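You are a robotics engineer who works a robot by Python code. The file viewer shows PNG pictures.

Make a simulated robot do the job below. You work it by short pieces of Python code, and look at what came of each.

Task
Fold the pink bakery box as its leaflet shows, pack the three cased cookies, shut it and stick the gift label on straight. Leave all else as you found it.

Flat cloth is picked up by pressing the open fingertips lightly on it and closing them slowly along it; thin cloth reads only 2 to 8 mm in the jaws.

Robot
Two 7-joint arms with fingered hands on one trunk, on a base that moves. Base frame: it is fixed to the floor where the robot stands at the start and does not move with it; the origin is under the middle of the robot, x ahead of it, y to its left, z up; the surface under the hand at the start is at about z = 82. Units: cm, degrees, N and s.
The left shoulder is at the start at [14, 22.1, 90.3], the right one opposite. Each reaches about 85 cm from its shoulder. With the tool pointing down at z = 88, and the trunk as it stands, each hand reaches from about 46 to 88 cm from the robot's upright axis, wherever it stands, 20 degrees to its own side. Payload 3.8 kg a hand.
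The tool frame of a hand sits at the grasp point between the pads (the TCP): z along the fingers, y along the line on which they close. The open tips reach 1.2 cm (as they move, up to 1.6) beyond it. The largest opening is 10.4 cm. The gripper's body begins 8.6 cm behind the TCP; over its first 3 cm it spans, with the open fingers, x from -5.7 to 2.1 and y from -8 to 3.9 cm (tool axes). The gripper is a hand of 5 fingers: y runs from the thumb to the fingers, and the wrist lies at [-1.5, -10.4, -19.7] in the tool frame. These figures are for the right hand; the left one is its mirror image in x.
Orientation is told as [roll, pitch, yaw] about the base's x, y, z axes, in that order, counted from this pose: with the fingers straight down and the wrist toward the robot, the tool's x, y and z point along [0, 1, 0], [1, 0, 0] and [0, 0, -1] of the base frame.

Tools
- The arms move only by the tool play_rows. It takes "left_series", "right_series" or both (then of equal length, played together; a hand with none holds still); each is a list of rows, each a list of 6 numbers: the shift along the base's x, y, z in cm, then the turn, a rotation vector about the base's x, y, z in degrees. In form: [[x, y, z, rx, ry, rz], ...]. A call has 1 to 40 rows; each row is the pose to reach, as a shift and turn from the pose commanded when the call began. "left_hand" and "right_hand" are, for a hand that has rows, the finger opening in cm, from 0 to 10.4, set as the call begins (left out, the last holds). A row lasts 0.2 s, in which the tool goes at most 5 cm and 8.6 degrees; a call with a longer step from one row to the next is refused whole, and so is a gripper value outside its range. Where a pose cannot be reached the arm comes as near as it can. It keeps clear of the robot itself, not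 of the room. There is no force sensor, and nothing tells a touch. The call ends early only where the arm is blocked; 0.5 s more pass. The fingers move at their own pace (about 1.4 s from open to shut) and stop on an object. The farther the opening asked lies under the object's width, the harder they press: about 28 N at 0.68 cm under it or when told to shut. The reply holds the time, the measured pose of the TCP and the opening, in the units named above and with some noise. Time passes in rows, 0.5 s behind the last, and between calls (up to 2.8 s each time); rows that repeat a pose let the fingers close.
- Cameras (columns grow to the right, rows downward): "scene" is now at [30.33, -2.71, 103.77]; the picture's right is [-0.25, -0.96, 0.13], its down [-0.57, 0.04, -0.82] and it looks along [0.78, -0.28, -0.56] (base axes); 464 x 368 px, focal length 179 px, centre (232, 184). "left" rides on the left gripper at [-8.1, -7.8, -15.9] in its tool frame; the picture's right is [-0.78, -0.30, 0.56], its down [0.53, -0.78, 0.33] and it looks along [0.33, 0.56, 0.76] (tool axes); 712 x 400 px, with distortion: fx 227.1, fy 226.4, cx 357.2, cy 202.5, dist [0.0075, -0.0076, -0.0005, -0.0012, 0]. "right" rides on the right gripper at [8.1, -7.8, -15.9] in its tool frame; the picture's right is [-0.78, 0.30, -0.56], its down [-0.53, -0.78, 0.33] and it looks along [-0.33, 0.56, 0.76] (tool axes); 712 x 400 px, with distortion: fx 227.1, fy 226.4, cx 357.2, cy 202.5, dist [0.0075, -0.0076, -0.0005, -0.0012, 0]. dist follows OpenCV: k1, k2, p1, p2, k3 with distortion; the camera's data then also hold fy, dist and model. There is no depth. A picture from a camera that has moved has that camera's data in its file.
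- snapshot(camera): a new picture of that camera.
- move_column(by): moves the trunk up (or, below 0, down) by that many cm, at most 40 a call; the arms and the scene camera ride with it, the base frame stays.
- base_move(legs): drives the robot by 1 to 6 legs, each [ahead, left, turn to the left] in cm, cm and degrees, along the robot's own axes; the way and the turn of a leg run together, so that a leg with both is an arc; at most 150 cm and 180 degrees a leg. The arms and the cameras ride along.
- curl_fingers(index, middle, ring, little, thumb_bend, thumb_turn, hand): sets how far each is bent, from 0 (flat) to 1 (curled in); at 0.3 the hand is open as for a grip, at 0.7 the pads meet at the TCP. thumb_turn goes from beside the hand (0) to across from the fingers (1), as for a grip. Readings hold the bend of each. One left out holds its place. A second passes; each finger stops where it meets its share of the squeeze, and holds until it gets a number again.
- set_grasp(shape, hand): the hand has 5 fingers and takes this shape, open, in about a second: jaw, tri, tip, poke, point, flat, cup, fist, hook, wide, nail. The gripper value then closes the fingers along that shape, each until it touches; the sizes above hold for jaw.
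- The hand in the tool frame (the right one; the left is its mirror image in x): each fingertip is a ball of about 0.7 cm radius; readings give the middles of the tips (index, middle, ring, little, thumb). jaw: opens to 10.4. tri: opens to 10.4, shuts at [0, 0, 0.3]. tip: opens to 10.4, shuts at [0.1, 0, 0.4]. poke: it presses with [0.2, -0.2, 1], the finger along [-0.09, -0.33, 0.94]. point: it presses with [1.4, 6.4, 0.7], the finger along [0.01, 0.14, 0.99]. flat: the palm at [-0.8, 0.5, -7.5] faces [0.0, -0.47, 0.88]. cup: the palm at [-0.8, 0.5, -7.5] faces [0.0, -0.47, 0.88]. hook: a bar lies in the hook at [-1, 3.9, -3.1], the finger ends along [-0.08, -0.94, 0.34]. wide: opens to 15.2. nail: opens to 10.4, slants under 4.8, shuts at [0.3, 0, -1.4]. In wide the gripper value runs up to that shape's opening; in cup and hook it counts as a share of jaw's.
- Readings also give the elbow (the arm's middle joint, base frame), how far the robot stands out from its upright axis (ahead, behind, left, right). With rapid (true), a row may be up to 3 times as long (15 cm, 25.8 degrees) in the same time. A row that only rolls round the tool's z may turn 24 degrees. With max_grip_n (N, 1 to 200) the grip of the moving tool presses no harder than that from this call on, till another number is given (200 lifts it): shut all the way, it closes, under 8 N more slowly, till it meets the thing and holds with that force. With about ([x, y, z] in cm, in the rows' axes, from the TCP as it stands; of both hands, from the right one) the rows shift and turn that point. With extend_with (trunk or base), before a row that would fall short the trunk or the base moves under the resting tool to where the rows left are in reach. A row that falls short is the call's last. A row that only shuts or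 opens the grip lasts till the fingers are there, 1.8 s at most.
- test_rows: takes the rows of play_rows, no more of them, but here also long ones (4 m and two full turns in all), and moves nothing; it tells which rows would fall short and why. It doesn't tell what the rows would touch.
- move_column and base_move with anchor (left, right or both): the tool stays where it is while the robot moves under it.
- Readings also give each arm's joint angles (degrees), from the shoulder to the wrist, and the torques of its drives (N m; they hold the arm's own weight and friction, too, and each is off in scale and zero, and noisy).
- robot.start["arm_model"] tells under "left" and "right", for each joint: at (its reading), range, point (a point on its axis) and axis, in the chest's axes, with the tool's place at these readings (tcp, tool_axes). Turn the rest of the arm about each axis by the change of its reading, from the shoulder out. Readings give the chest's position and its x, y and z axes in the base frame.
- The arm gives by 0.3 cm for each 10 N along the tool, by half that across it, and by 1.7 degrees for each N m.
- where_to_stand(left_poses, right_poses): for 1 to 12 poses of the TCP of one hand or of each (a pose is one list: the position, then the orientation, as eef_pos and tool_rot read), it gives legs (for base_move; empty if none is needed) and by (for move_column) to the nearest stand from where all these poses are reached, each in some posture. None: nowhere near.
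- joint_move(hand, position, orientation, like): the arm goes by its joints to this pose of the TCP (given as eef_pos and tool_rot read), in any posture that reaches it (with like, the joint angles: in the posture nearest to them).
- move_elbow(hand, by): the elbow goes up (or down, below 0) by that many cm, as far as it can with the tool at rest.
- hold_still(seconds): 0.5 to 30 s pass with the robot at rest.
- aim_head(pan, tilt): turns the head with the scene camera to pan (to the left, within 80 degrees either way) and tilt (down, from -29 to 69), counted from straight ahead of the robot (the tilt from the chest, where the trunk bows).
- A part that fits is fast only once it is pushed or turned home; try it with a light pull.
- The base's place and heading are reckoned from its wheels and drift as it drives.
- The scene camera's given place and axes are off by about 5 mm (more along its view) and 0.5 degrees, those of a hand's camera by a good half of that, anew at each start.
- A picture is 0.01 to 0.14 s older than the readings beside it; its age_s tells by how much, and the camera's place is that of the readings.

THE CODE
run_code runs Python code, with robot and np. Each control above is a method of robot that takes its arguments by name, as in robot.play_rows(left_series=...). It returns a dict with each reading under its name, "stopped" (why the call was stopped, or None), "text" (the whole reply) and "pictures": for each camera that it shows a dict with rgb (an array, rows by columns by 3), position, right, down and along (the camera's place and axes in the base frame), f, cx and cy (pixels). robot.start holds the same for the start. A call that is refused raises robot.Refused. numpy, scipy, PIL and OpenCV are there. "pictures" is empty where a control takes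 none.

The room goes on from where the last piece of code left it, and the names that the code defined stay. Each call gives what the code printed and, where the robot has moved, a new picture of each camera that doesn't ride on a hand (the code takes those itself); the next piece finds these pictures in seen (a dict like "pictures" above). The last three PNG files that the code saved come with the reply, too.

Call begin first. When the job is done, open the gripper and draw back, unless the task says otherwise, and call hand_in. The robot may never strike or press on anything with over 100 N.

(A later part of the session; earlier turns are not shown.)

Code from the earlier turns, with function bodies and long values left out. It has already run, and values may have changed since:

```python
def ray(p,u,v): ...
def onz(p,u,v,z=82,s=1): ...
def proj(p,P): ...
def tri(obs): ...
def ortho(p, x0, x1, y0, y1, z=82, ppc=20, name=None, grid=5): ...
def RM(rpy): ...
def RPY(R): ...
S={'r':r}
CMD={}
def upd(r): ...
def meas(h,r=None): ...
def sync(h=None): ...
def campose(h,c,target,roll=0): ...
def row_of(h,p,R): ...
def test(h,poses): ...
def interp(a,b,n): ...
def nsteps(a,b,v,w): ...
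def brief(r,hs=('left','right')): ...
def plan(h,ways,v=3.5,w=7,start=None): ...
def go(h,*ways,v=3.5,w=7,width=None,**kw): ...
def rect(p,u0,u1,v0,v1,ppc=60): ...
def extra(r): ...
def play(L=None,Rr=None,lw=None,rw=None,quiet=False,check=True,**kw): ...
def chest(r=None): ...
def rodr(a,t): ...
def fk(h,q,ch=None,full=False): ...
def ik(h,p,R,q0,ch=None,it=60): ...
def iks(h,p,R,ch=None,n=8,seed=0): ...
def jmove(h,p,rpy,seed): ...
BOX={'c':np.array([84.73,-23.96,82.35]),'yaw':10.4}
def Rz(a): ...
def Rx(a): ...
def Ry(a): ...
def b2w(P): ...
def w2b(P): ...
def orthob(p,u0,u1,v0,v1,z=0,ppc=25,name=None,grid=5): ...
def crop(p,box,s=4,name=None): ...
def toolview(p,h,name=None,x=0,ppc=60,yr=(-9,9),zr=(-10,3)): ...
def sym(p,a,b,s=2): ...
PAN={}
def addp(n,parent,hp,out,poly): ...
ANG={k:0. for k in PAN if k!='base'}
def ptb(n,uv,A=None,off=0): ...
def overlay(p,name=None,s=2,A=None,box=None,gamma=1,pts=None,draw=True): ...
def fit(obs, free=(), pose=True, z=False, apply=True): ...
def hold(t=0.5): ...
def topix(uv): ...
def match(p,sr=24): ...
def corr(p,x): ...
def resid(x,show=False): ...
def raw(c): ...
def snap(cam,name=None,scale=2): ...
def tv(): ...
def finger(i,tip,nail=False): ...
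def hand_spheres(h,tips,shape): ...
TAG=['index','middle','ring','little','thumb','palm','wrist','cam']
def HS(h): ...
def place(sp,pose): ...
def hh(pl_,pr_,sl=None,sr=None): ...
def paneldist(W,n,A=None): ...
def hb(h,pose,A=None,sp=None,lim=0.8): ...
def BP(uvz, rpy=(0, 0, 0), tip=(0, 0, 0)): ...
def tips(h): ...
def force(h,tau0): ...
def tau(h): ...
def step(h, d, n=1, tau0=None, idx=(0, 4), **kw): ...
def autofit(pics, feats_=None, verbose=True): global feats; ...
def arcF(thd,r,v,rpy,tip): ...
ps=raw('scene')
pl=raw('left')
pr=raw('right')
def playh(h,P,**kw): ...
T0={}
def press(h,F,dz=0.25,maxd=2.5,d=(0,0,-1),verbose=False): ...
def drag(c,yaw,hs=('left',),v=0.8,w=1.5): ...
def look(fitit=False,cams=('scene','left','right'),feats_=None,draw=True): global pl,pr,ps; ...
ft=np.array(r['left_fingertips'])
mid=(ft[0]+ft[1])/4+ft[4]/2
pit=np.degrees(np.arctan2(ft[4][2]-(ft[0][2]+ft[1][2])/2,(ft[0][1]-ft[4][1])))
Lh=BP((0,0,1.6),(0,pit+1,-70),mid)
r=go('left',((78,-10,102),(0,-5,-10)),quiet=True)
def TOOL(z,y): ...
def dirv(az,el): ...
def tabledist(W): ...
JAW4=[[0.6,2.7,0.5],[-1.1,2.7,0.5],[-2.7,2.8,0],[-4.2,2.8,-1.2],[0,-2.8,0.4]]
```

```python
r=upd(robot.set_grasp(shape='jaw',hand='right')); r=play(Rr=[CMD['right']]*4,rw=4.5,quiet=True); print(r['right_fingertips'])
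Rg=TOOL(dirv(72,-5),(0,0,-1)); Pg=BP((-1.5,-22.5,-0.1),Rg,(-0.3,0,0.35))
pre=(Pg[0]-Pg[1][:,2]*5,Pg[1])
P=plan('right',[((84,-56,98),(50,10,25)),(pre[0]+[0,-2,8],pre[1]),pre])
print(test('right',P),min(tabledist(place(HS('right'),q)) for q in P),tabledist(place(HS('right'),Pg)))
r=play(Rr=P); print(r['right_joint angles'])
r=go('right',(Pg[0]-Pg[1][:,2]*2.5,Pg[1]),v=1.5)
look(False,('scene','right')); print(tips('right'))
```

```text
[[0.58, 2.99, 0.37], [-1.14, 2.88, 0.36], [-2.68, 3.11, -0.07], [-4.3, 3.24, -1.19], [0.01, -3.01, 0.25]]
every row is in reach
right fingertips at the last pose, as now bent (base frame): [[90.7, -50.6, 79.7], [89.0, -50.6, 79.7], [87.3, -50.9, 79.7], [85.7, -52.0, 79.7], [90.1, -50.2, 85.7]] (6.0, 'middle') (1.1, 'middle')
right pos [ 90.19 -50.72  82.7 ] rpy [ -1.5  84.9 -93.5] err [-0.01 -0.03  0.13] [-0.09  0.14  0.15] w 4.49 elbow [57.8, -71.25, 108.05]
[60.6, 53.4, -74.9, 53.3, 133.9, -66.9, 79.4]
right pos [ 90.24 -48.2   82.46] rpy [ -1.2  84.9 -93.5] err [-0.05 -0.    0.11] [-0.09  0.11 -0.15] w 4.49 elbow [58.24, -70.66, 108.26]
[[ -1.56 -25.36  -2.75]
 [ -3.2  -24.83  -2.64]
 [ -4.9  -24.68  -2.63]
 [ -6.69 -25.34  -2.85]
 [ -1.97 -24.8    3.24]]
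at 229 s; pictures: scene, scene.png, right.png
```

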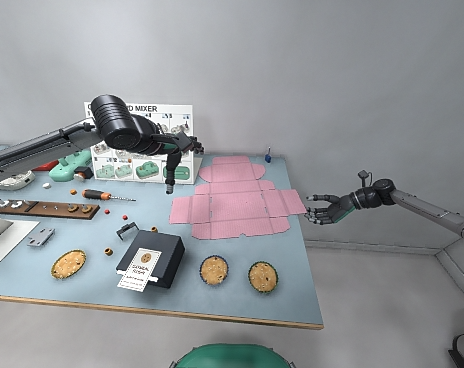

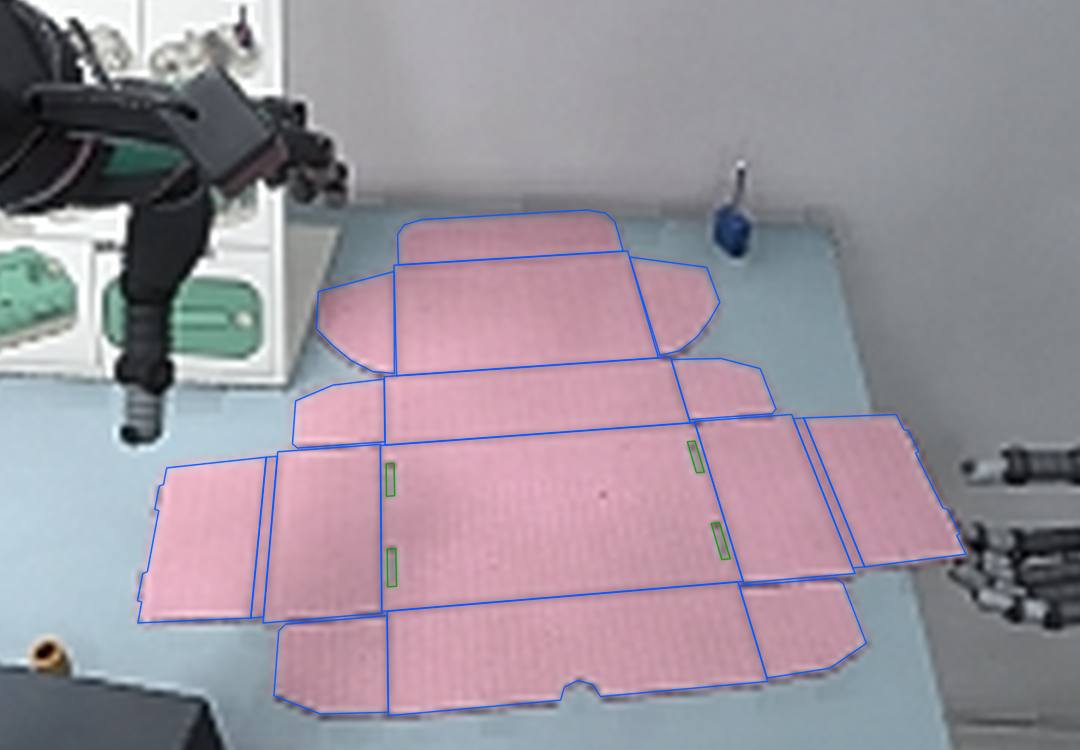

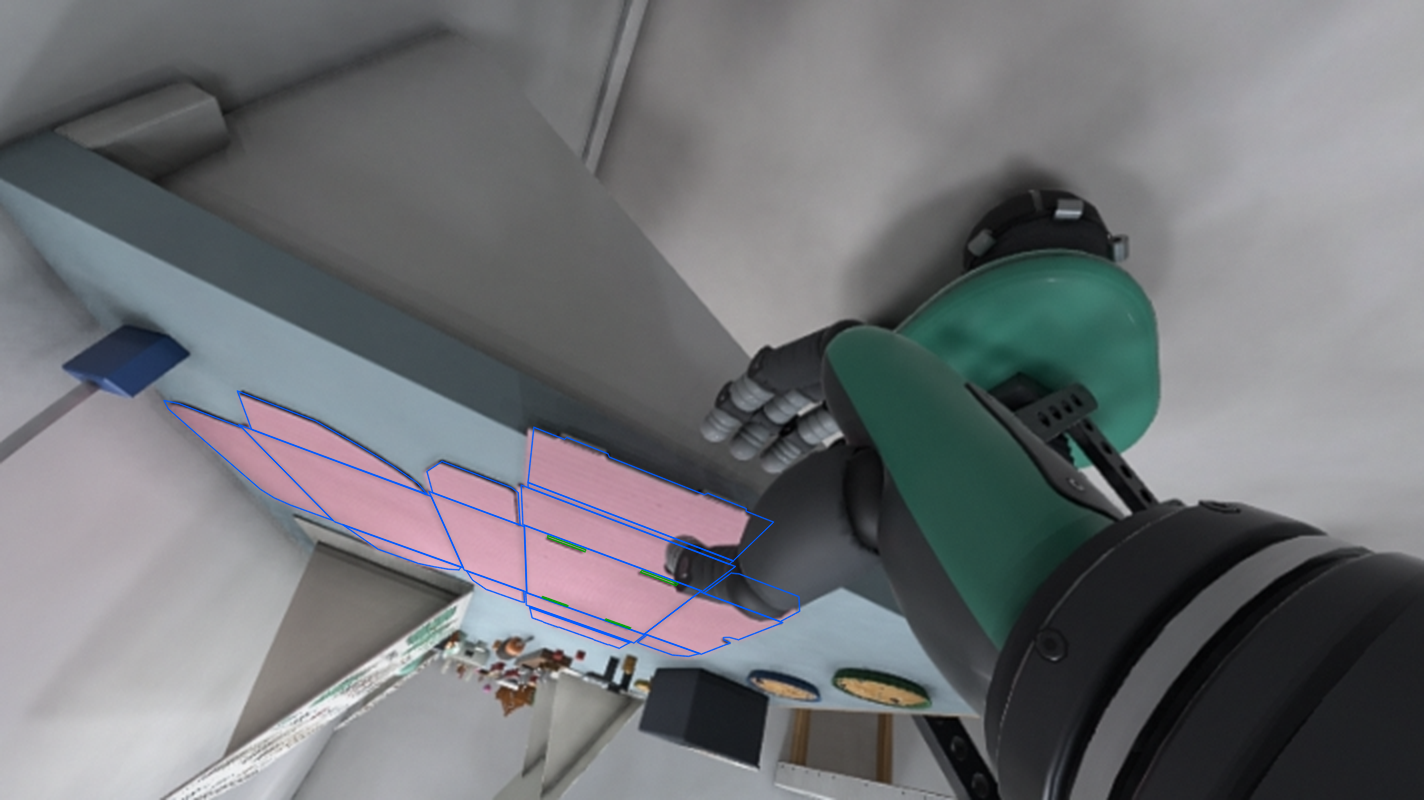

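```python
r=go('right',(Pg[0]+Pg[1][:,2]*0.15,Pg[1]),v=1.0); T0['right']=tau('right')
r=play(Rr=[CMD['right']]*8,rw=0,max_grip_n=22); print(tips('right'))
drag((82.8,-25.3),13,hs=('right',),v=0.6,w=1)
look(True,('scene','left')); print(tips('right'),S['r']['right_width'])
```

```text
right pos [ 90.36 -45.64  82.1 ] rpy [ -1.   84.9 -93. ] err [-0.03 -0.08 -0.02] [-0.1   0.09  0.15] w 4.49 elbow [58.62, -70.23, 107.82]
right pos [ 90.38 -45.68  82.11] rpy [ -0.2  84.8 -92.5] err [-0.01 -0.12 -0.01] [-0.2   0.03 -0.14] w 0.0 elbow [58.61, -70.26, 107.83]
[[ -0.39 -22.82  -0.39]
 [ -2.32 -22.33  -0.35]
 [ -4.02 -22.03  -0.37]
 [ -5.8  -22.76  -0.18]
 [ -1.11 -22.66   0.77]]
right [0.76 0.44 0.62]
shift [-0.29  0.    0.    0.86] {} res [0.37 0.07 0.1  0.21 0.09 0.11 0.1  0.03 0.13 0.02 0.1  0.14 0.03 0.07
 0.07 0.08 0.16 0.24 0.18 0.16 0.13 0.06 0.32 0.29 0.1  0.13 0.35 0.04
 0.19 0.14 0.09 0.25 0.09 0.2  0.35 0.11 0.31 0.2 ]
{'c': array([ 82.51, -25.3 ,  82.2 ]), 'yaw': np.float64(13.864044595279001)}
[[ -0.6  -22.75  -0.31]
 [ -2.37 -22.25  -0.24]
 [ -4.06 -21.94  -0.25]
 [ -5.84 -22.62  -0.19]
 [ -1.16 -22.59   0.88]] 0.0
at 235 s; pictures: scene, scene.png, left.png
```

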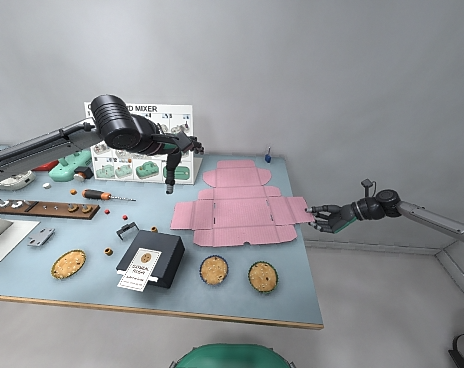

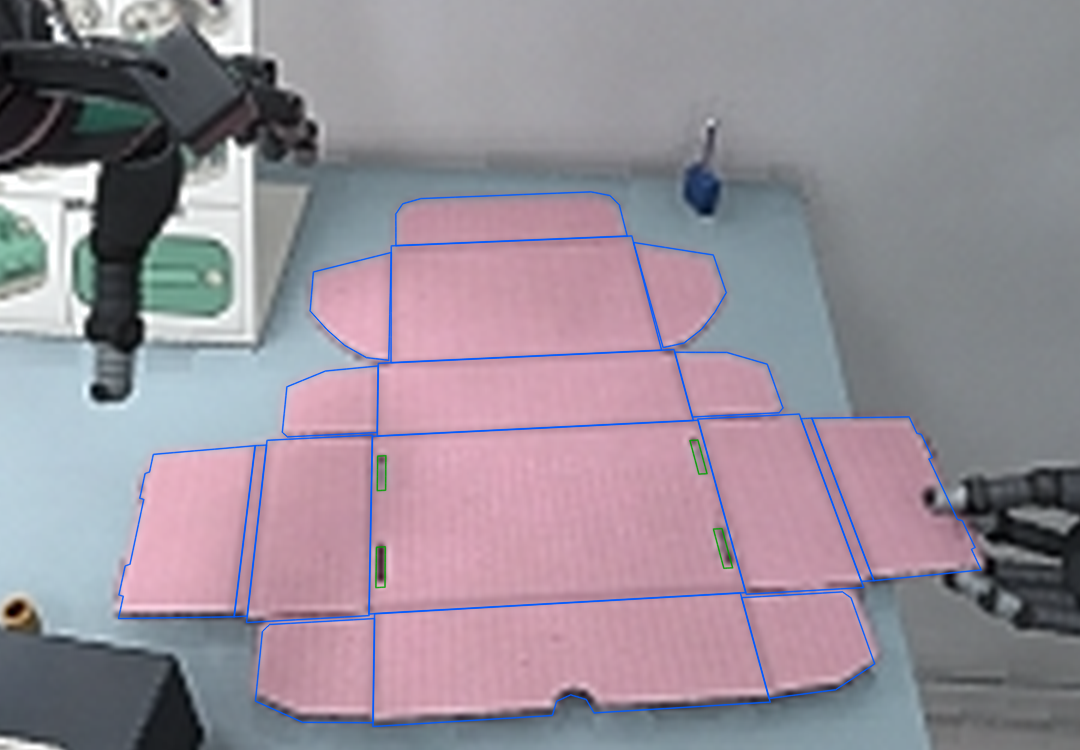

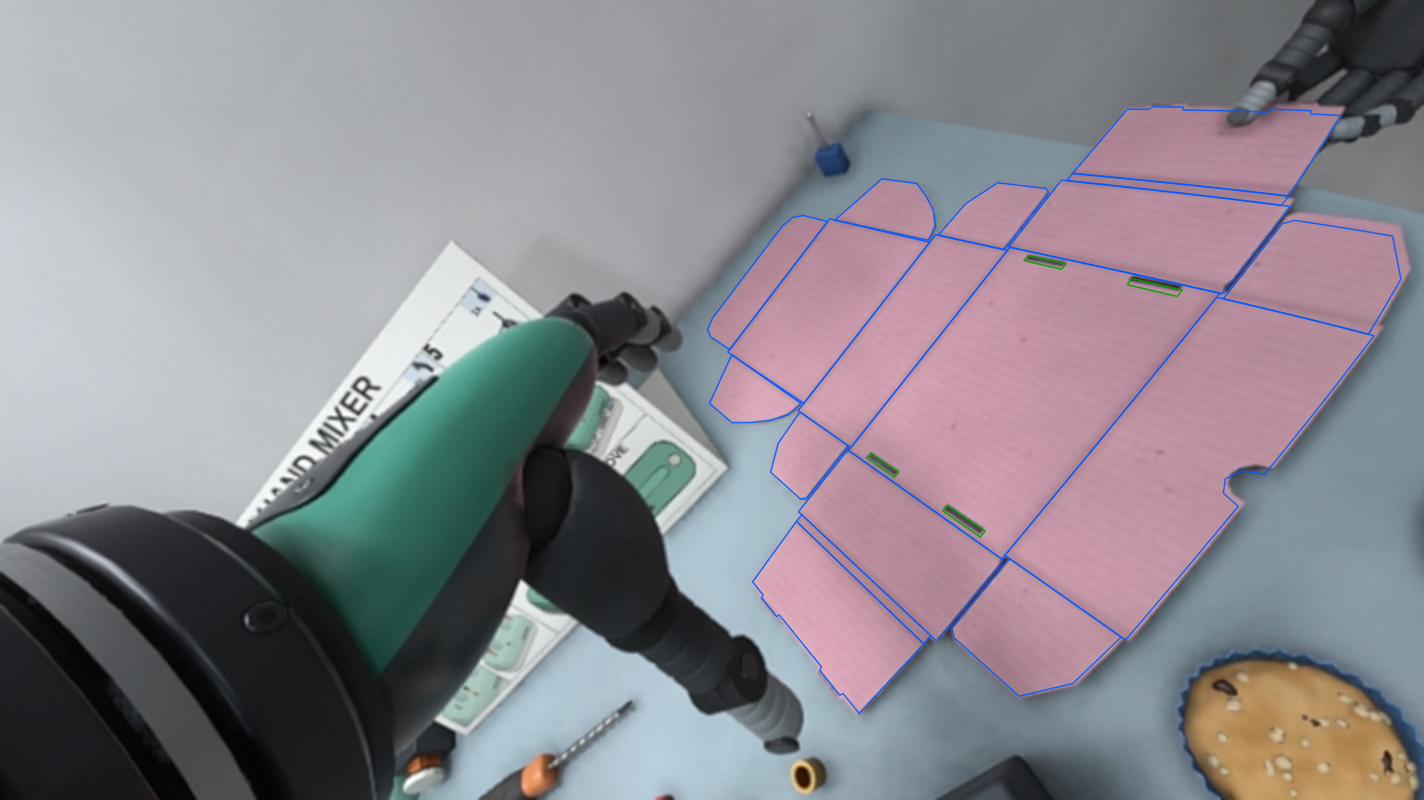

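```python
drag((80.3,-26.8),6,hs=('right',),v=0.6,w=1)
look(True,())
drag((79.9,-30),4,hs=('right',),v=0.6,w=1)
look(True,('scene','left'))
```

```text
right [1.9  2.02 1.31]
shift [-0.27 -0.16  0.    0.33] {} res [0.35 0.04 0.06 0.25 0.1  0.1  0.12 0.02 0.12 0.06 0.12 0.14 0.05 0.02
 0.1  0.08 0.19 0.23 0.21 0.24 0.03 0.32 0.03 0.22 0.3  0.15 0.12 0.35
 0.06 0.23 0.14 0.04 0.26 0.09 0.2  0.33 0.11 0.17]
{'c': array([ 80.03, -26.96,  82.2 ]), 'yaw': np.float64(6.327157052368154)}
right [2.99 3.48 1.27]
shift [-0.31  0.1   0.    0.74] {} res [0.49 0.09 0.13 0.26 0.11 0.09 0.14 0.03 0.12 0.07 0.14 0.14 0.13 0.15
 0.13 0.09 0.24 0.62 0.17 0.14 0.47 0.3  0.23 0.03 0.25 0.31 0.24 0.11
 0.43 0.08 0.21 0.15 0.03 0.24 0.12 0.35 0.52 0.22 0.33 0.23]
{'c': array([ 79.59, -29.9 ,  82.2 ]), 'yaw': np.float64(4.740659447719827)}
at 239 s; pictures: scene, scene.png, left.png
```

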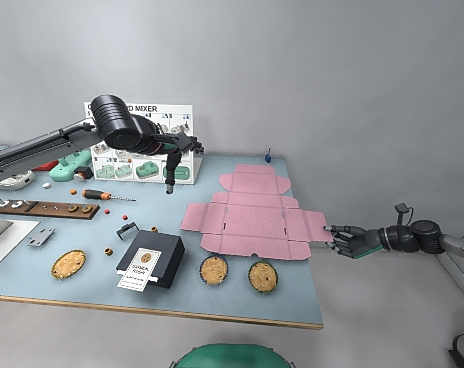

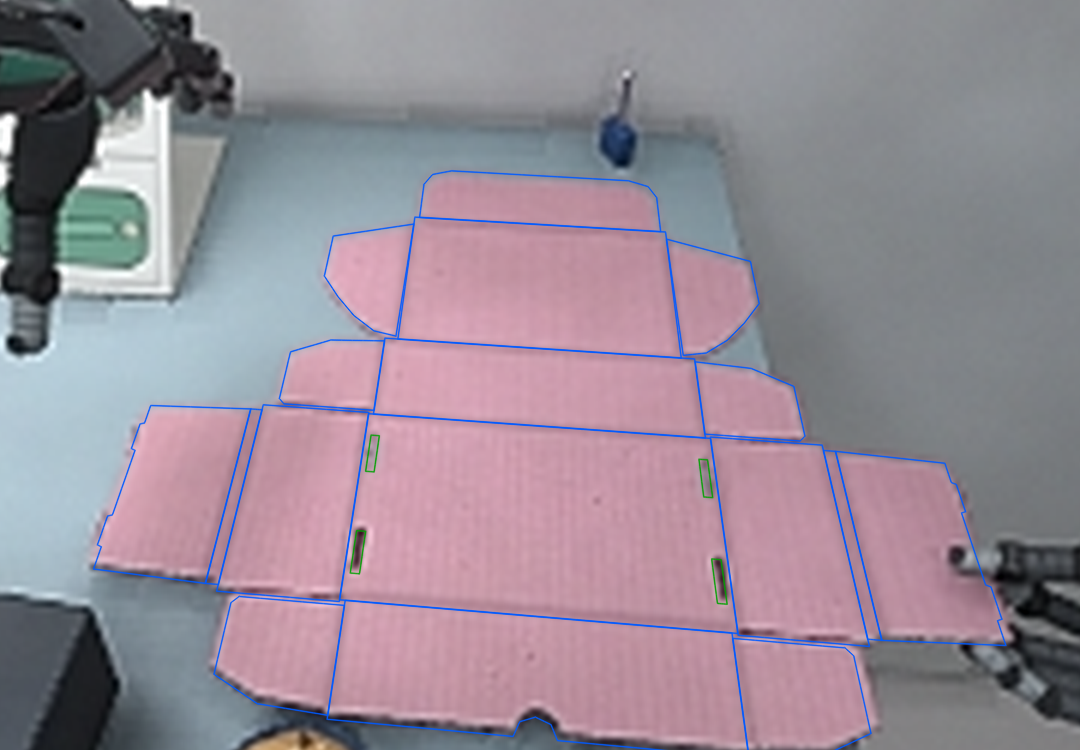

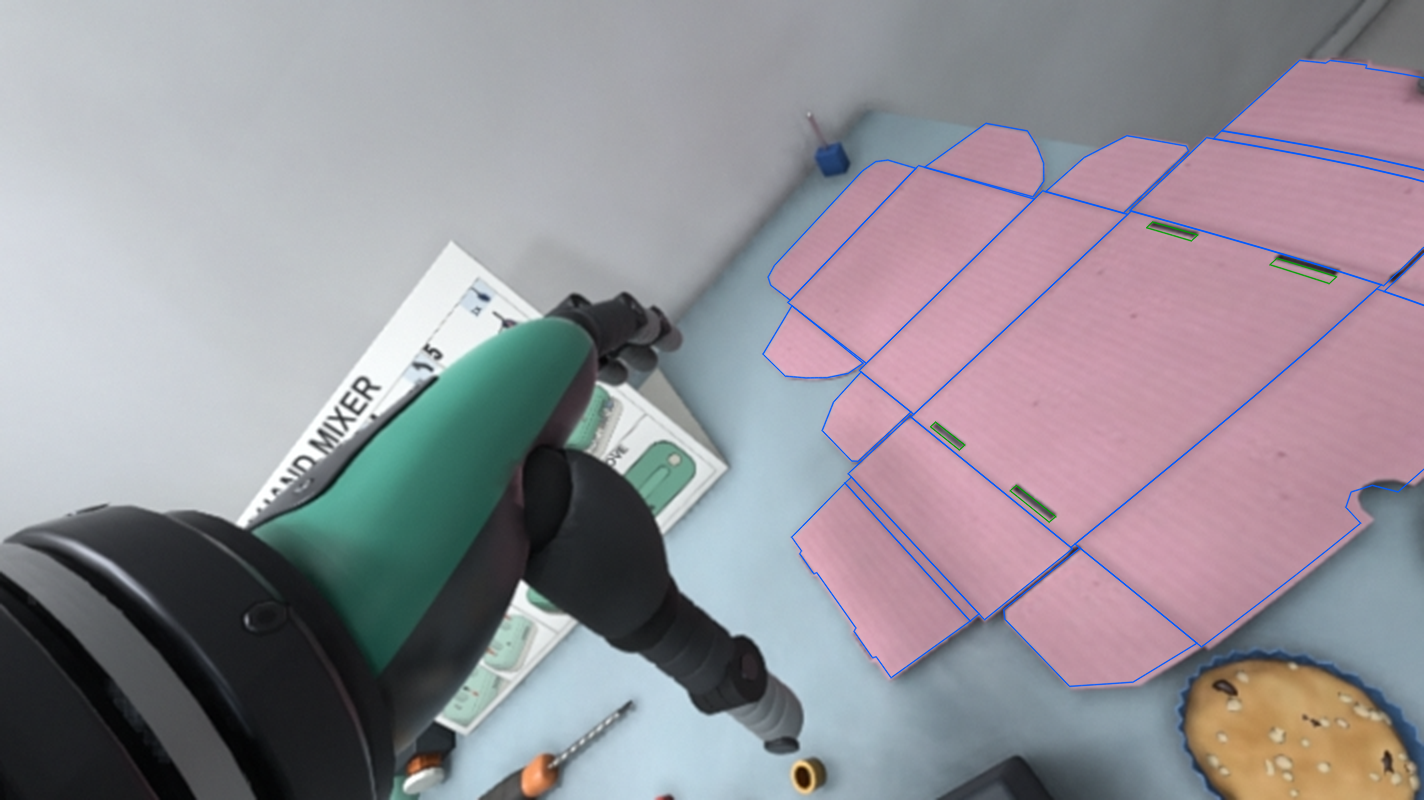

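```python
drag((79.9,-35.6),4.5,hs=('right',),v=0.6,w=1)
r=play(Rr=[CMD['right']]*5,rw=5,max_grip_n=200)
r=go('right',(CMD['right'][0]-CMD['right'][1][:,2]*5,None),v=1.5)
look(True,('scene','left','right'))
```

```text
right [ 4.7   5.81 -0.65]
right pos [ 80.42 -58.35  82.17] rpy [  -0.7   84.6 -106.1] err [-0.1   0.08  0.05] [-0.37  0.17  0.03] w 4.92 elbow [47.68, -79.71, 113.92]
right pos [ 79.12 -63.27  82.8 ] rpy [  -0.7   84.5 -106.1] err [-0.08 -0.04  0.25] [-0.46  0.2   0.03] w 4.92 elbow [46.5, -80.26, 115.02]
shift [-0.48  0.04  0.    1.3 ] {} res [0.07 0.04 0.03 0.02 0.16 0.19 0.04 0.16 0.07 0.01 0.05 0.05 0.05 0.21
 0.25 0.2  0.16 0.14 0.25 0.17 0.15 0.18 0.41 0.2  0.11 0.1  0.01 0.07
 0.01 0.1  0.26 0.04 0.09 0.09 0.12 0.   0.18 0.15 0.09 0.03 0.34 0.24]
{'c': array([ 79.42, -35.56,  82.2 ]), 'yaw': np.float64(5.799372680701359)}
at 245 s; pictures: scene, scene.png, left.png, right.png
```

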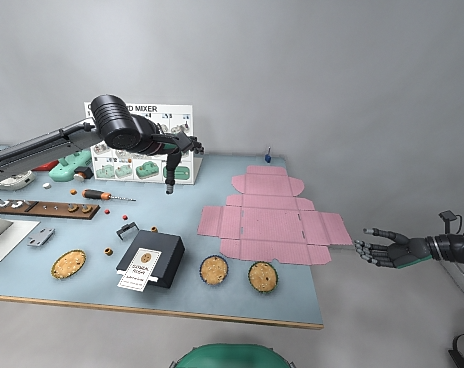

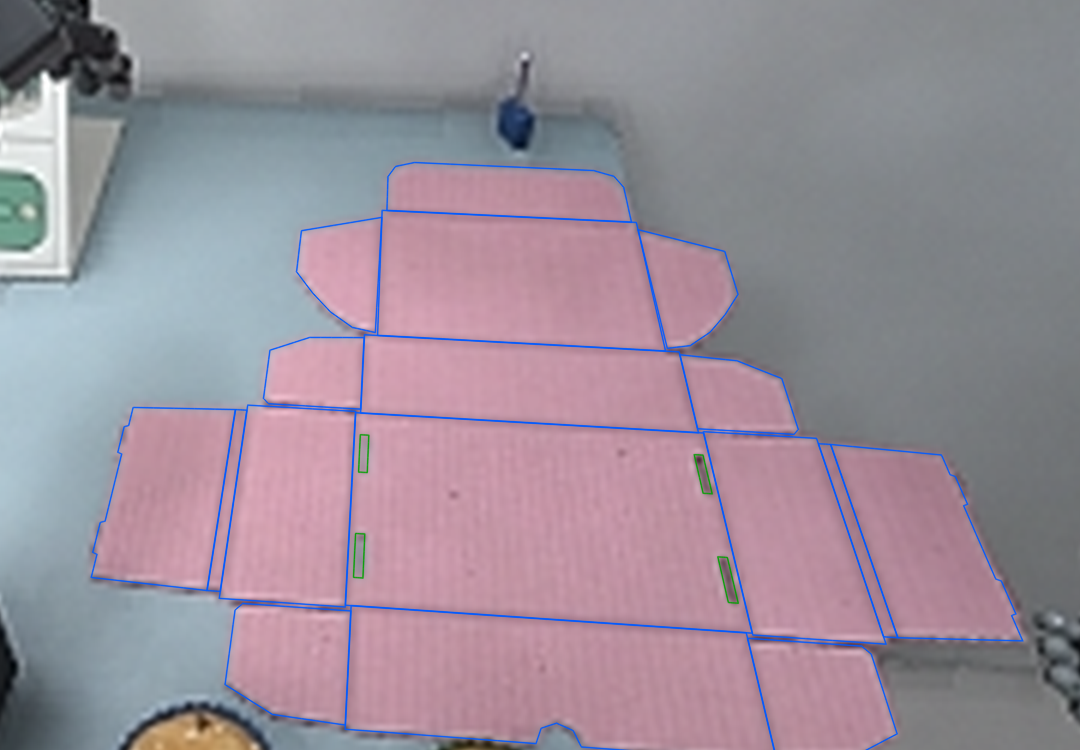

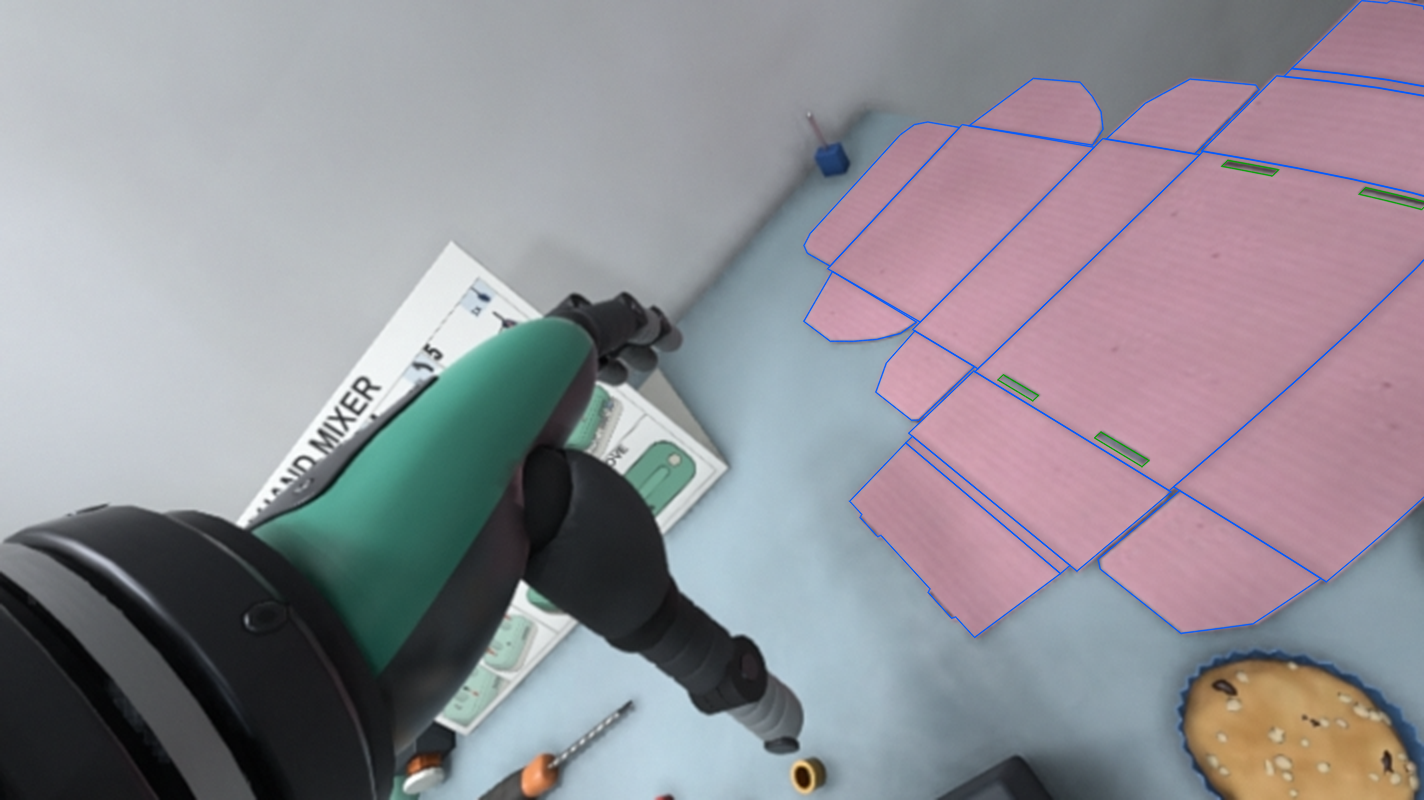

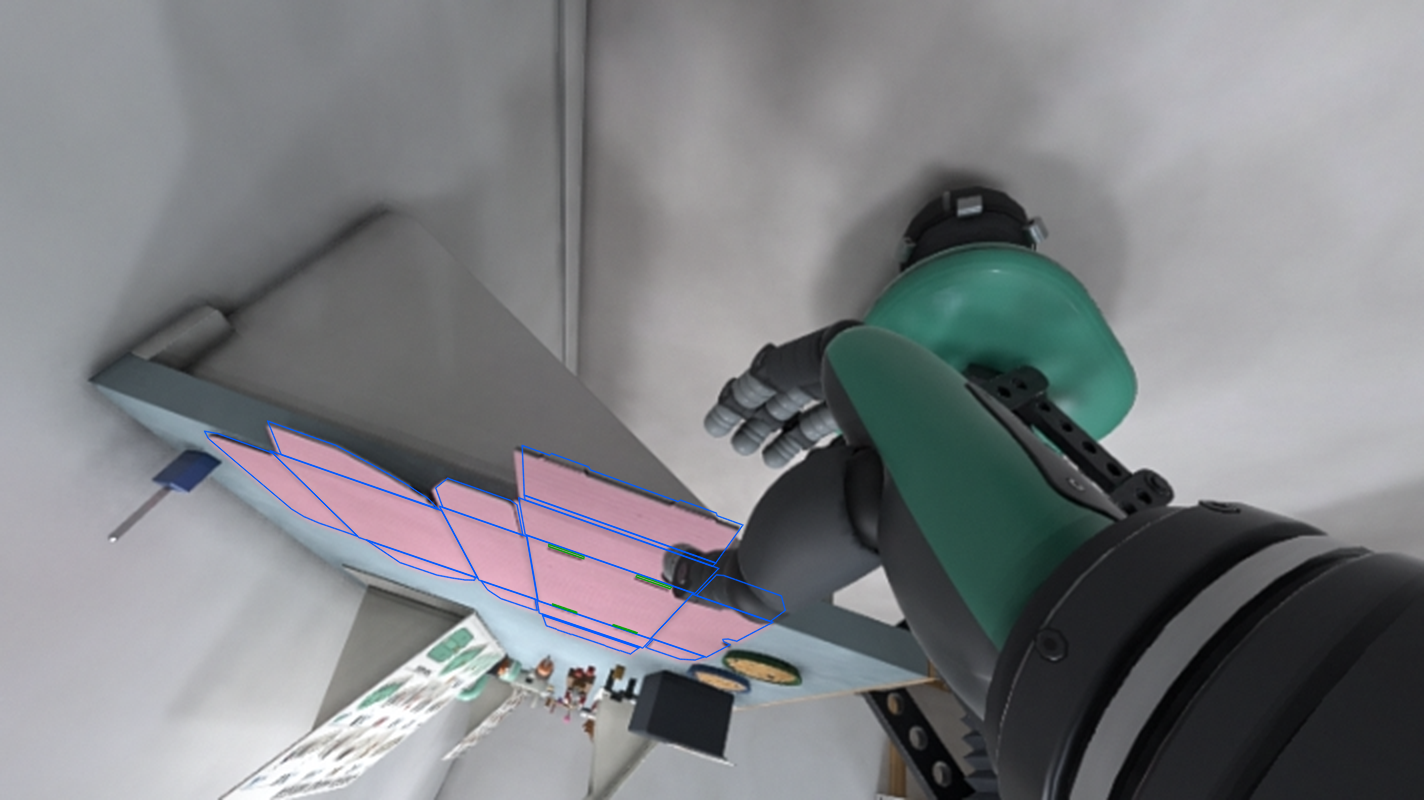

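```python
r=go('right',(CMD['right'][0]+[0,0,12],None),((84,-56,100),(50,10,25)),((82,-46,104),(10,-10,15)))
r=upd(robot.base_move(legs=[[0,-7,-4]])); sync(); print(r['robot x, y, heading'],r['stopped'],extra(r)); brief(r)
hold(); look(True,('scene',)); print(S['r']['right_joint angles'],S['r']['left_joint angles'])
a=ortho(ps,45,122,-62,20,z=82.05,ppc=12,name='o1')
```

```text
right pos [ 81.78 -46.03 104.33] rpy [ 10.  -10.1  15. ] err [-0.22 -0.03  0.33] [ 0.03 -0.1   0.  ] w 4.95 elbow [49.34, -79.8, 117.19]
[31.12, -38.69, 6.0] None []
left pos [ 80.51 -20.51 101.95] rpy [  0.   -5.5 -14.4] err [0. 0. 0.] [0. 0. 0.] w 14.0 elbow [47.78, 8.5, 115.26]
right pos [ 81.73 -56.9  104.26] rpy [  9.8 -10.2  10.8] err [0. 0. 0.] [0. 0. 0.] w 4.95 elbow [46.69, -87.95, 117.33]
shift [ 0.07 -0.03  0.    0.13] {} res [0.11 0.13 0.1  0.04 0.19 0.11 0.24 0.22 0.12 0.1  0.3  0.09 0.11 0.08
 0.12 0.07 0.05 0.05 0.05 0.03 0.05 0.09 0.07 0.02 0.12 0.19 0.12 0.12
 0.28 0.24 0.03 0.05 0.04 0.14 0.13 0.02 0.07 0.11 0.03 0.12 0.09 0.09
 0.08 0.12 0.06 0.05 0.22 0.17]
{'c': array([ 79.49, -35.59,  82.2 ]), 'yaw': np.float64(5.932125653192295)}
[70.0, 82.4, -58.3, 128.9, 64.6, -55.9, 50.1] [81.8, 57.5, -71.1, 119.9, 58.7, -67.7, 44.0]
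at 253 s; pictures: scene, scene.png, o1.png
```

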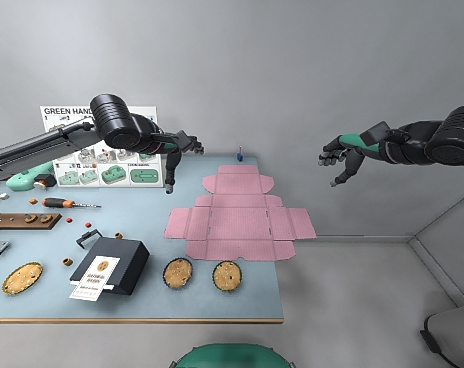

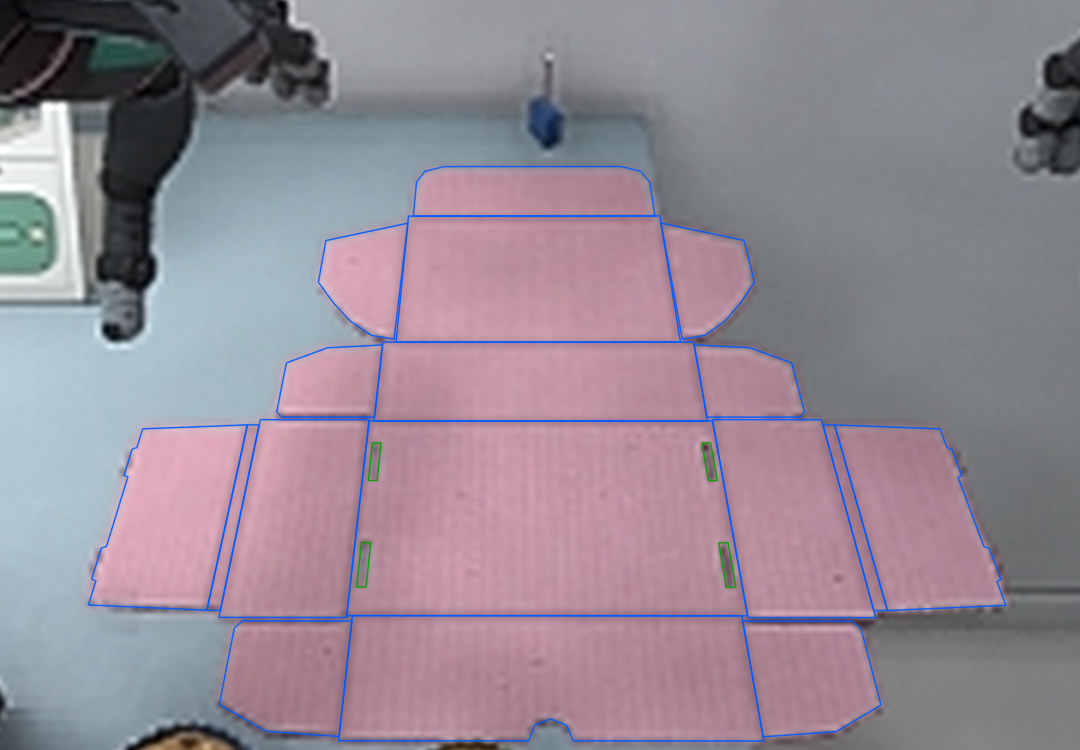

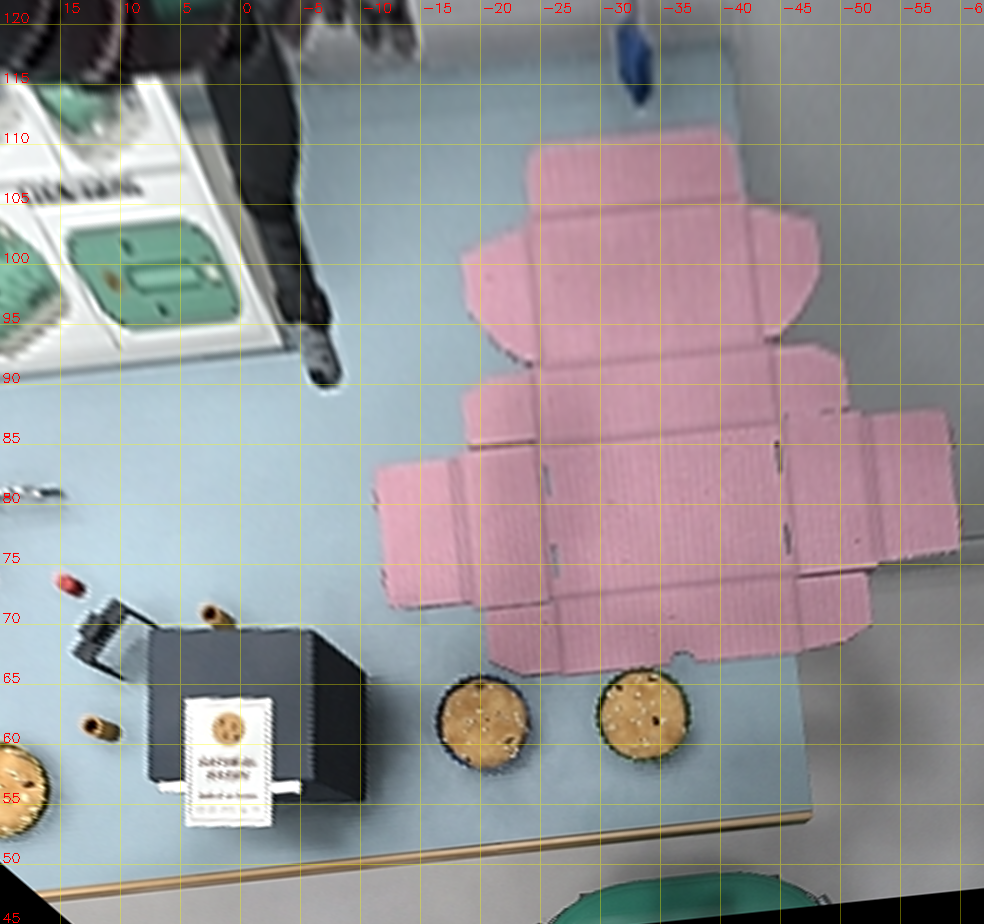

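```python
r=upd(robot.set_grasp(shape='tip',hand='left')); r=play(L=[CMD['left']]*3,lw=6,quiet=True)
Lh=BP((1.0,4.3,1.7),(0,3,-80),(0,0,0.4))
r=go('left',(Lh[0]+[0,0,7],Lh[1]),Lh)
press('left',16)
r=upd(robot.set_grasp(shape='jaw',hand='right'))
r=upd(robot.curl_fingers(index=1,middle=1,ring=1,little=1,hand='right'))
r=upd(robot.curl_fingers(thumb_bend=0.6,hand='right')); print(r['right_fingertips'],r['right_bend'])
th=np.array(r['right_fingertips'][4])
def wallpt(n,t,r_,s,off=0.8):
    # point outside of wall n (hinged on the floor) at angle t, radius r_, place s along the hinge
    par,hp,out,_=PAN[n]; a=np.radians(t); z=np.array([0,0,1.]); along=np.array([0,1.,0]) if out[0] else np.array([1.,0,0])
    return hp+along*s+r_*(out*np.cos(a)+z*np.sin(a))+off*(out*np.sin(a)-z*np.cos(a))-z*0.08
rp=(0,-40,10)
for t,v in ((-8,-10.6),(0,-10.6),(25,-10.6),(45,-6),(90,-5),(110,-5),(140,-5)):
    P=BP(wallpt('F',t,5.3,v),rp,th); q,e,m=ik('right',*P,S['r']['right_joint angles'])
    print(t,q.round(),round(e,1),round(m),tabledist(place(HS('right'),P)),hh(CMD['left'],P),hb('right',P,dict(ANG,F=max(t,0))),hb('left',CMD['left'],dict(ANG,F=max(t,0))))
```

```text
left pos [ 80.05 -31.29  84.28] rpy [ -0.2   3.3 -74.2] err [ 0.   -0.06 -0.02] [ 0.23  0.27 -0.12] w 6.18 elbow [54.74, 0.24, 108.17]
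left pressed 1.95 F [-0.27  1.97 20.15] tips [1.62 0.53 0.82 1.92 4.26 6.03 0.33 7.69 1.09]
[[0.37, -1.7, -2.19], [-0.91, -0.97, -5.64], [-2.34, -1.8, -5.41], [-3.28, -2.18, -4.47], [0.6, -2.19, 0.37]] [0.84, 0.99, 0.95, 0.88, 0.52, 1.0]
-8 [ -4.  57. -50. 130. -60. -50.  96.] 0.0 14 (0.6, 'thumb') (np.float64(13.6), 'index', 'index') {'F': (0.3, 'thumb', 'out'), 'eFR': (-0.0, 'index', 'in')} {'base': (-0.7, 'thumb', 'in')}
0 [ -4.  57. -50. 131. -59. -51.  95.] 0.0 13 (0.6, 'thumb') (np.float64(13.8), 'index', 'index') {'F': (0.0, 'thumb', 'out'), 'eFR': (-0.5, 'thumb', 'out')} {'base': (-0.7, 'thumb', 'in')}
25 [ -3.  60. -49. 136. -55. -53.  92.] 0.0 8 (1.4, 'thumb') (np.float64(13.8), 'index', 'index') {'F': (0.3, 'thumb', 'out'), 'eFR': (-0.0, 'thumb', 'out')} {'base': (-0.7, 'thumb', 'in')}
45 [ -3.  47. -48. 135. -50. -53.  78.] 0.0 9 (2.6, 'thumb') (np.float64(10.5), 'index', 'index') {'F': (0.1, 'thumb', 'out')} {'base': (-0.7, 'thumb', 'in')}
90 [  3.  42. -46. 134. -41. -53.  69.] 0.0 10 (4.7, 'thumb') (np.float64(7.5), 'index', 'index') {'F': (0.1, 'thumb', 'out')} {'base': (-0.7, 'thumb', 'in')}
110 [  6.  41. -45. 131. -38. -52.  68.] 0.0 13 (4.6, 'thumb') (np.float64(6.1), 'index', 'index') {'F': (0.1, 'thumb', 'out')} {'base': (-0.7, 'thumb', 'in')}
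140 [  8.  38. -45. 126. -37. -49.  68.] 0.0 18 (3.4, 'thumb') (np.float64(4.3), 'index', 'thumb') {'F': (0.0, 'thumb', 'out')} {'base': (-0.7, 'thumb', 'in'), 'F': (0.6, 'thumb', 'in')}
at 268 s; pictures: scene
```

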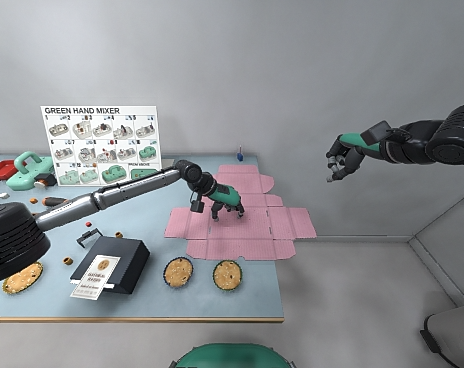

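```python
r=upd(robot.curl_fingers(index=0.3,middle=0.3,ring=0.3,little=0.3,hand='right'))
r=upd(robot.curl_fingers(thumb_bend=0.68,hand='right')); print(r['right_fingertips'],r['right_bend'])
th=np.array(r['right_fingertips'][4])
for rp in ((0,-30,0),(0,-30,20),(0,-35,30)):
  print(rp)
  for t,v in ((-6,-10.6),(25,-10.6),(45,-6),(90,-5),(130,-5)):
    P=BP(wallpt('F',t,5.3,v),rp,th); q,e,m=ik('right',*P,S['r']['right_joint angles'])
    print(t,q.round(),round(e,1),round(m),tabledist(place(HS('right'),P)),hh(CMD['left'],P),hb('right',P,dict(ANG,F=max(t,0))))
```

```text
[[0.54, 5.7, 0.27], [-1.12, 5.83, 0.4], [-2.87, 5.88, 0.01], [-4.33, 5.64, -1.88], [0.58, -1.03, 0.34]] [0.31, 0.31, 0.3, 0.3, 0.44, 0.98]
(0, -30, 0)
-6 [ -6.  48. -46. 133. -44. -61.  79.] 0.0 11 (0.5, 'thumb') (np.float64(10.8), 'index', 'index') {'F': (-0.1, 'thumb', 'out'), 'eFR': (-0.3, 'thumb', 'out')}
25 [ -5.  50. -45. 138. -40. -65.  76.] 0.0 6 (1.4, 'thumb') (np.float64(10.7), 'index', 'index') {'F': (0.1, 'thumb', 'out'), 'eFR': (-0.1, 'thumb', 'out')}
45 [ -4.  35. -46. 137. -42. -67.  64.] 0.0 7 (2.6, 'thumb') (np.float64(6.8), 'index', 'index') {'F': (0.1, 'thumb', 'out')}
90 [  3.  31. -44. 134. -35. -69.  57.] 0.0 10 (4.7, 'thumb') (np.float64(4.2), 'index', 'index') {'F': (0.1, 'thumb', 'out')}
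130 [  9.  30. -44. 128. -31. -67.  58.] 0.0 16 (3.9, 'thumb') (np.float64(3.7), 'index', 'index') {'F': (0.0, 'thumb', 'out')}
(0, -30, 20)
-6 [  1.  65. -49. 133. -38. -41.  85.] 0.0 11 (0.6, 'thumb') (np.float64(9.5), 'index', 'index') {'F': (0.3, 'thumb', 'out'), 'eFR': (-0.3, 'thumb', 'out')}
25 [  4.  69. -50. 138. -33. -43.  84.] 0.0 6 (1.4, 'thumb') (np.float64(9.4), 'index', 'index') {'F': (0.3, 'thumb', 'out'), 'eFR': (-0.1, 'thumb', 'out')}
45 [  6.  56. -49. 138. -26. -49.  68.] 0.0 6 (2.6, 'thumb') (np.float64(5.9), 'index', 'index') {'F': (0.1, 'thumb', 'out')}
90 [ 13.  52. -48. 136. -16. -51.  61.] 0.0 8 (4.7, 'thumb') (np.float64(2.7), 'index', 'index') {'F': (0.1, 'thumb', 'out')}
130 [ 18.  49. -48. 129. -11. -48.  58.] 0.0 15 (3.9, 'thumb') (np.float64(1.8), 'index', 'index') {'F': (0.0, 'thumb', 'out')}
(0, -35, 30)
-6 [ -2.  69. -46. 129. -56. -27. 101.] 0.0 15 (0.6, 'thumb') (np.float64(9.4), 'index', 'index') {'F': (0.6, 'thumb', 'out'), 'eFR': (-0.2, 'thumb', 'out')}
25 [  2.  73. -48. 134. -49. -29.  99.] 0.0 10 (1.4, 'thumb') (np.float64(9.4), 'index', 'index') {'F': (0.3, 'thumb', 'out'), 'eFR': (-0.1, 'thumb', 'out')}
45 [  5.  63. -48. 136. -32. -33.  76.] 0.0 8 (2.6, 'thumb') (np.float64(6.0), 'index', 'middle') {'F': (0.1, 'thumb', 'out')}
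90 [ 12.  59. -47. 134. -18. -34.  65.] 0.0 10 (4.7, 'thumb') (np.float64(2.6), 'index', 'index') {'F': (0.1, 'thumb', 'out')}
130 [ 17.  54. -47. 127. -12. -31.  59.] 0.0 17 (3.9, 'thumb') (np.float64(1.0), 'index', 'index') {'F': (0.0, 'thumb', 'out')}
at 271 s; pictures: scene
```

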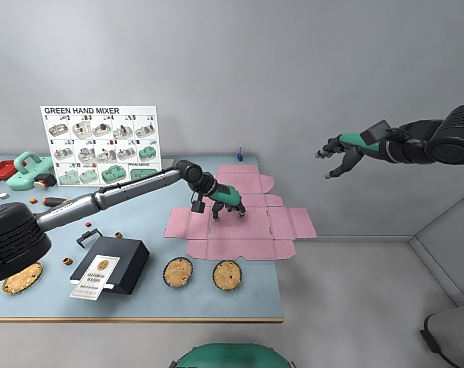

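```python
rp=(0,-30,5)
def WP(n,t,r_,s,rp,tip,off=0.8): return BP(wallpt(n,t,r_,s,off),rp,tip)
P0=WP('F',-8,5.3,-10.7,rp,th); pre=(P0[0]+Rz(BOX['yaw'])@[-3.5,-1,0],P0[1])
P=plan('right',[((74,-50,98),(0,-20,10)),(pre[0]+[0,0,6],pre[1]),pre])+plan('right',[P0],v=1,start=pre)
arc=[WP('F',t,5.3,np.interp(t,[-8,25,45],[-10.6,-10.6,-6]),rp,th) for t in range(-4,111,5)]
print(test('right',P[::2]+arc[::2]))
```

```text
right hand would fall short: row 2, 3, 4, 5, 6, 7, 8, 9, 10, 11, 12, 13, 14 (row 2: joint 4 at its end (1 is at the shoulder); short by 1.4 cm and 2.0 degrees; another posture of the arm reaches the last pose; with extend_with the robot looks for a place from which the rows are in reach)
right fingertips at the last pose, as now bent (base frame): [[80.1, -41.0, 90.8], [80.5, -42.7, 90.8], [80.7, -44.4, 91.2], [79.9, -46.1, 92.7], [74.3, -42.2, 87.4]]
at 271 s; pictures: scene
```

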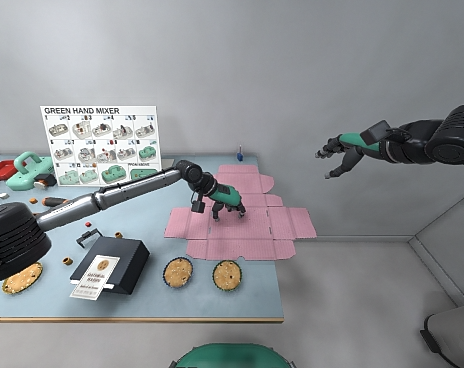

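```python
r=go('left',(CMD['left'][0]+[0,0,10],None),v=2,quiet=True)
r=upd(robot.base_move(legs=[[-6,0,0]])); sync(); print(r['robot x, y, heading'],r['stopped'],extra(r))
hold(); look(True,())
Lh=BP((1.0,4.3,1.7),(0,3,-80),(0,0,0.4))
r=go('left',(Lh[0]+[0,0,7],Lh[1]),Lh); print(r['left_joint angles'])
press('left',15)
P0=WP('F',-8,5.3,-10.7,rp,th); pre=(P0[0]+Rz(BOX['yaw'])@[-3.5,-1,0],P0[1])
P=plan('right',[((72,-50,96),(0,-20,10)),(pre[0]+[0,0,6],pre[1]),pre])+plan('right',[P0],v=1,start=pre)
arc=[WP('F',t,5.3,np.interp(t,[-8,25,45],[-10.6,-10.6,-6]),rp,th) for t in range(-4,111,5)]
print(test('right',P[::2]+arc[::2]))
```

```text
[25.66, -38.99, 5.9] None []
shift [ 0.05 -0.06  0.    0.06] {} res [0.19 0.27 0.09 0.14 0.18 0.15 0.12 0.14 0.18 0.18 0.17 0.15 0.2  0.13
 0.11 0.19 0.21 0.1  0.15 0.16 0.12 0.2  0.05 0.03 0.11 0.07 0.17 0.12
 0.12 0.11 0.05 0.18 0.15 0.08 0.34 0.21]
{'c': array([ 79.54, -35.65,  82.2 ]), 'yaw': np.float64(5.992422758058542)}
left pos [ 79.78 -31.31  84.6 ] rpy [ -0.1   3.2 -74.1] err [-0.31 -0.02  0.3 ] [ 0.16  0.15 -0.09] w 6.11 elbow [51.42, -4.22, 108.42]
[72.7, 25.7, -76.9, 71.3, 92.1, -59.5, -43.2]
left pressed 1.95 F [-2.89  0.95 18.45] tips [1.65 0.53 0.86 1.96 4.33 6.06 0.39 7.78 1.13]
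every row is in reach
right fingertips at the last pose, as now bent (base frame): [[79.9, -41.0, 91.1], [80.4, -42.7, 91.1], [80.5, -44.3, 91.5], [79.7, -46.1, 93.0], [74.1, -42.2, 87.7]]
at 281 s; pictures: scene
```

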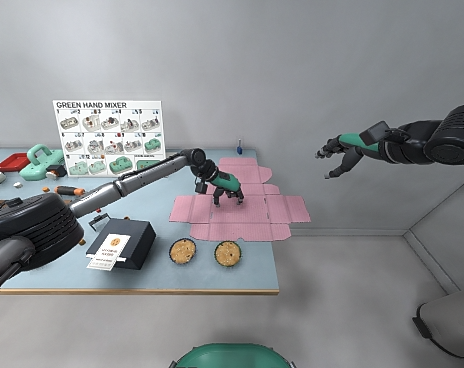

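```python
r=play(Rr=P); print(r['right_joint angles'],tips('right')[4]); T0['right']=tau('right')
for k in (0,3,7):
    r=play(Rr=arc[k:{0:3,3:7,7:11}[k]],quiet=True); print(tips('right')[4],force('right',T0['right'])@Rz(BOX['yaw']))
ANG['F']=46
look(False)
```

```text
right pos [ 69.6  -47.85  81.56] rpy [ -0.2 -30.2  11.1] err [-0.4   0.08  0.16] [-0.13 -0.23  0.01] w 5.33 elbow [43.88, -83.26, 104.36]
[39.7, 59.0, -84.3, 126.8, -31.1, -64.5, 96.8] [-11.93 -10.59  -1.45]
[-12.03 -10.82   0.07] [-1.38 -1.12 -1.06]
[-12.06 -10.83   1.5 ] [-1.02 -3.   -3.86]
[-11.24  -6.68   3.19] [-5.16 -4.62 -2.12]
at 288 s; pictures: scene, scene.png, left.png, right.png
```

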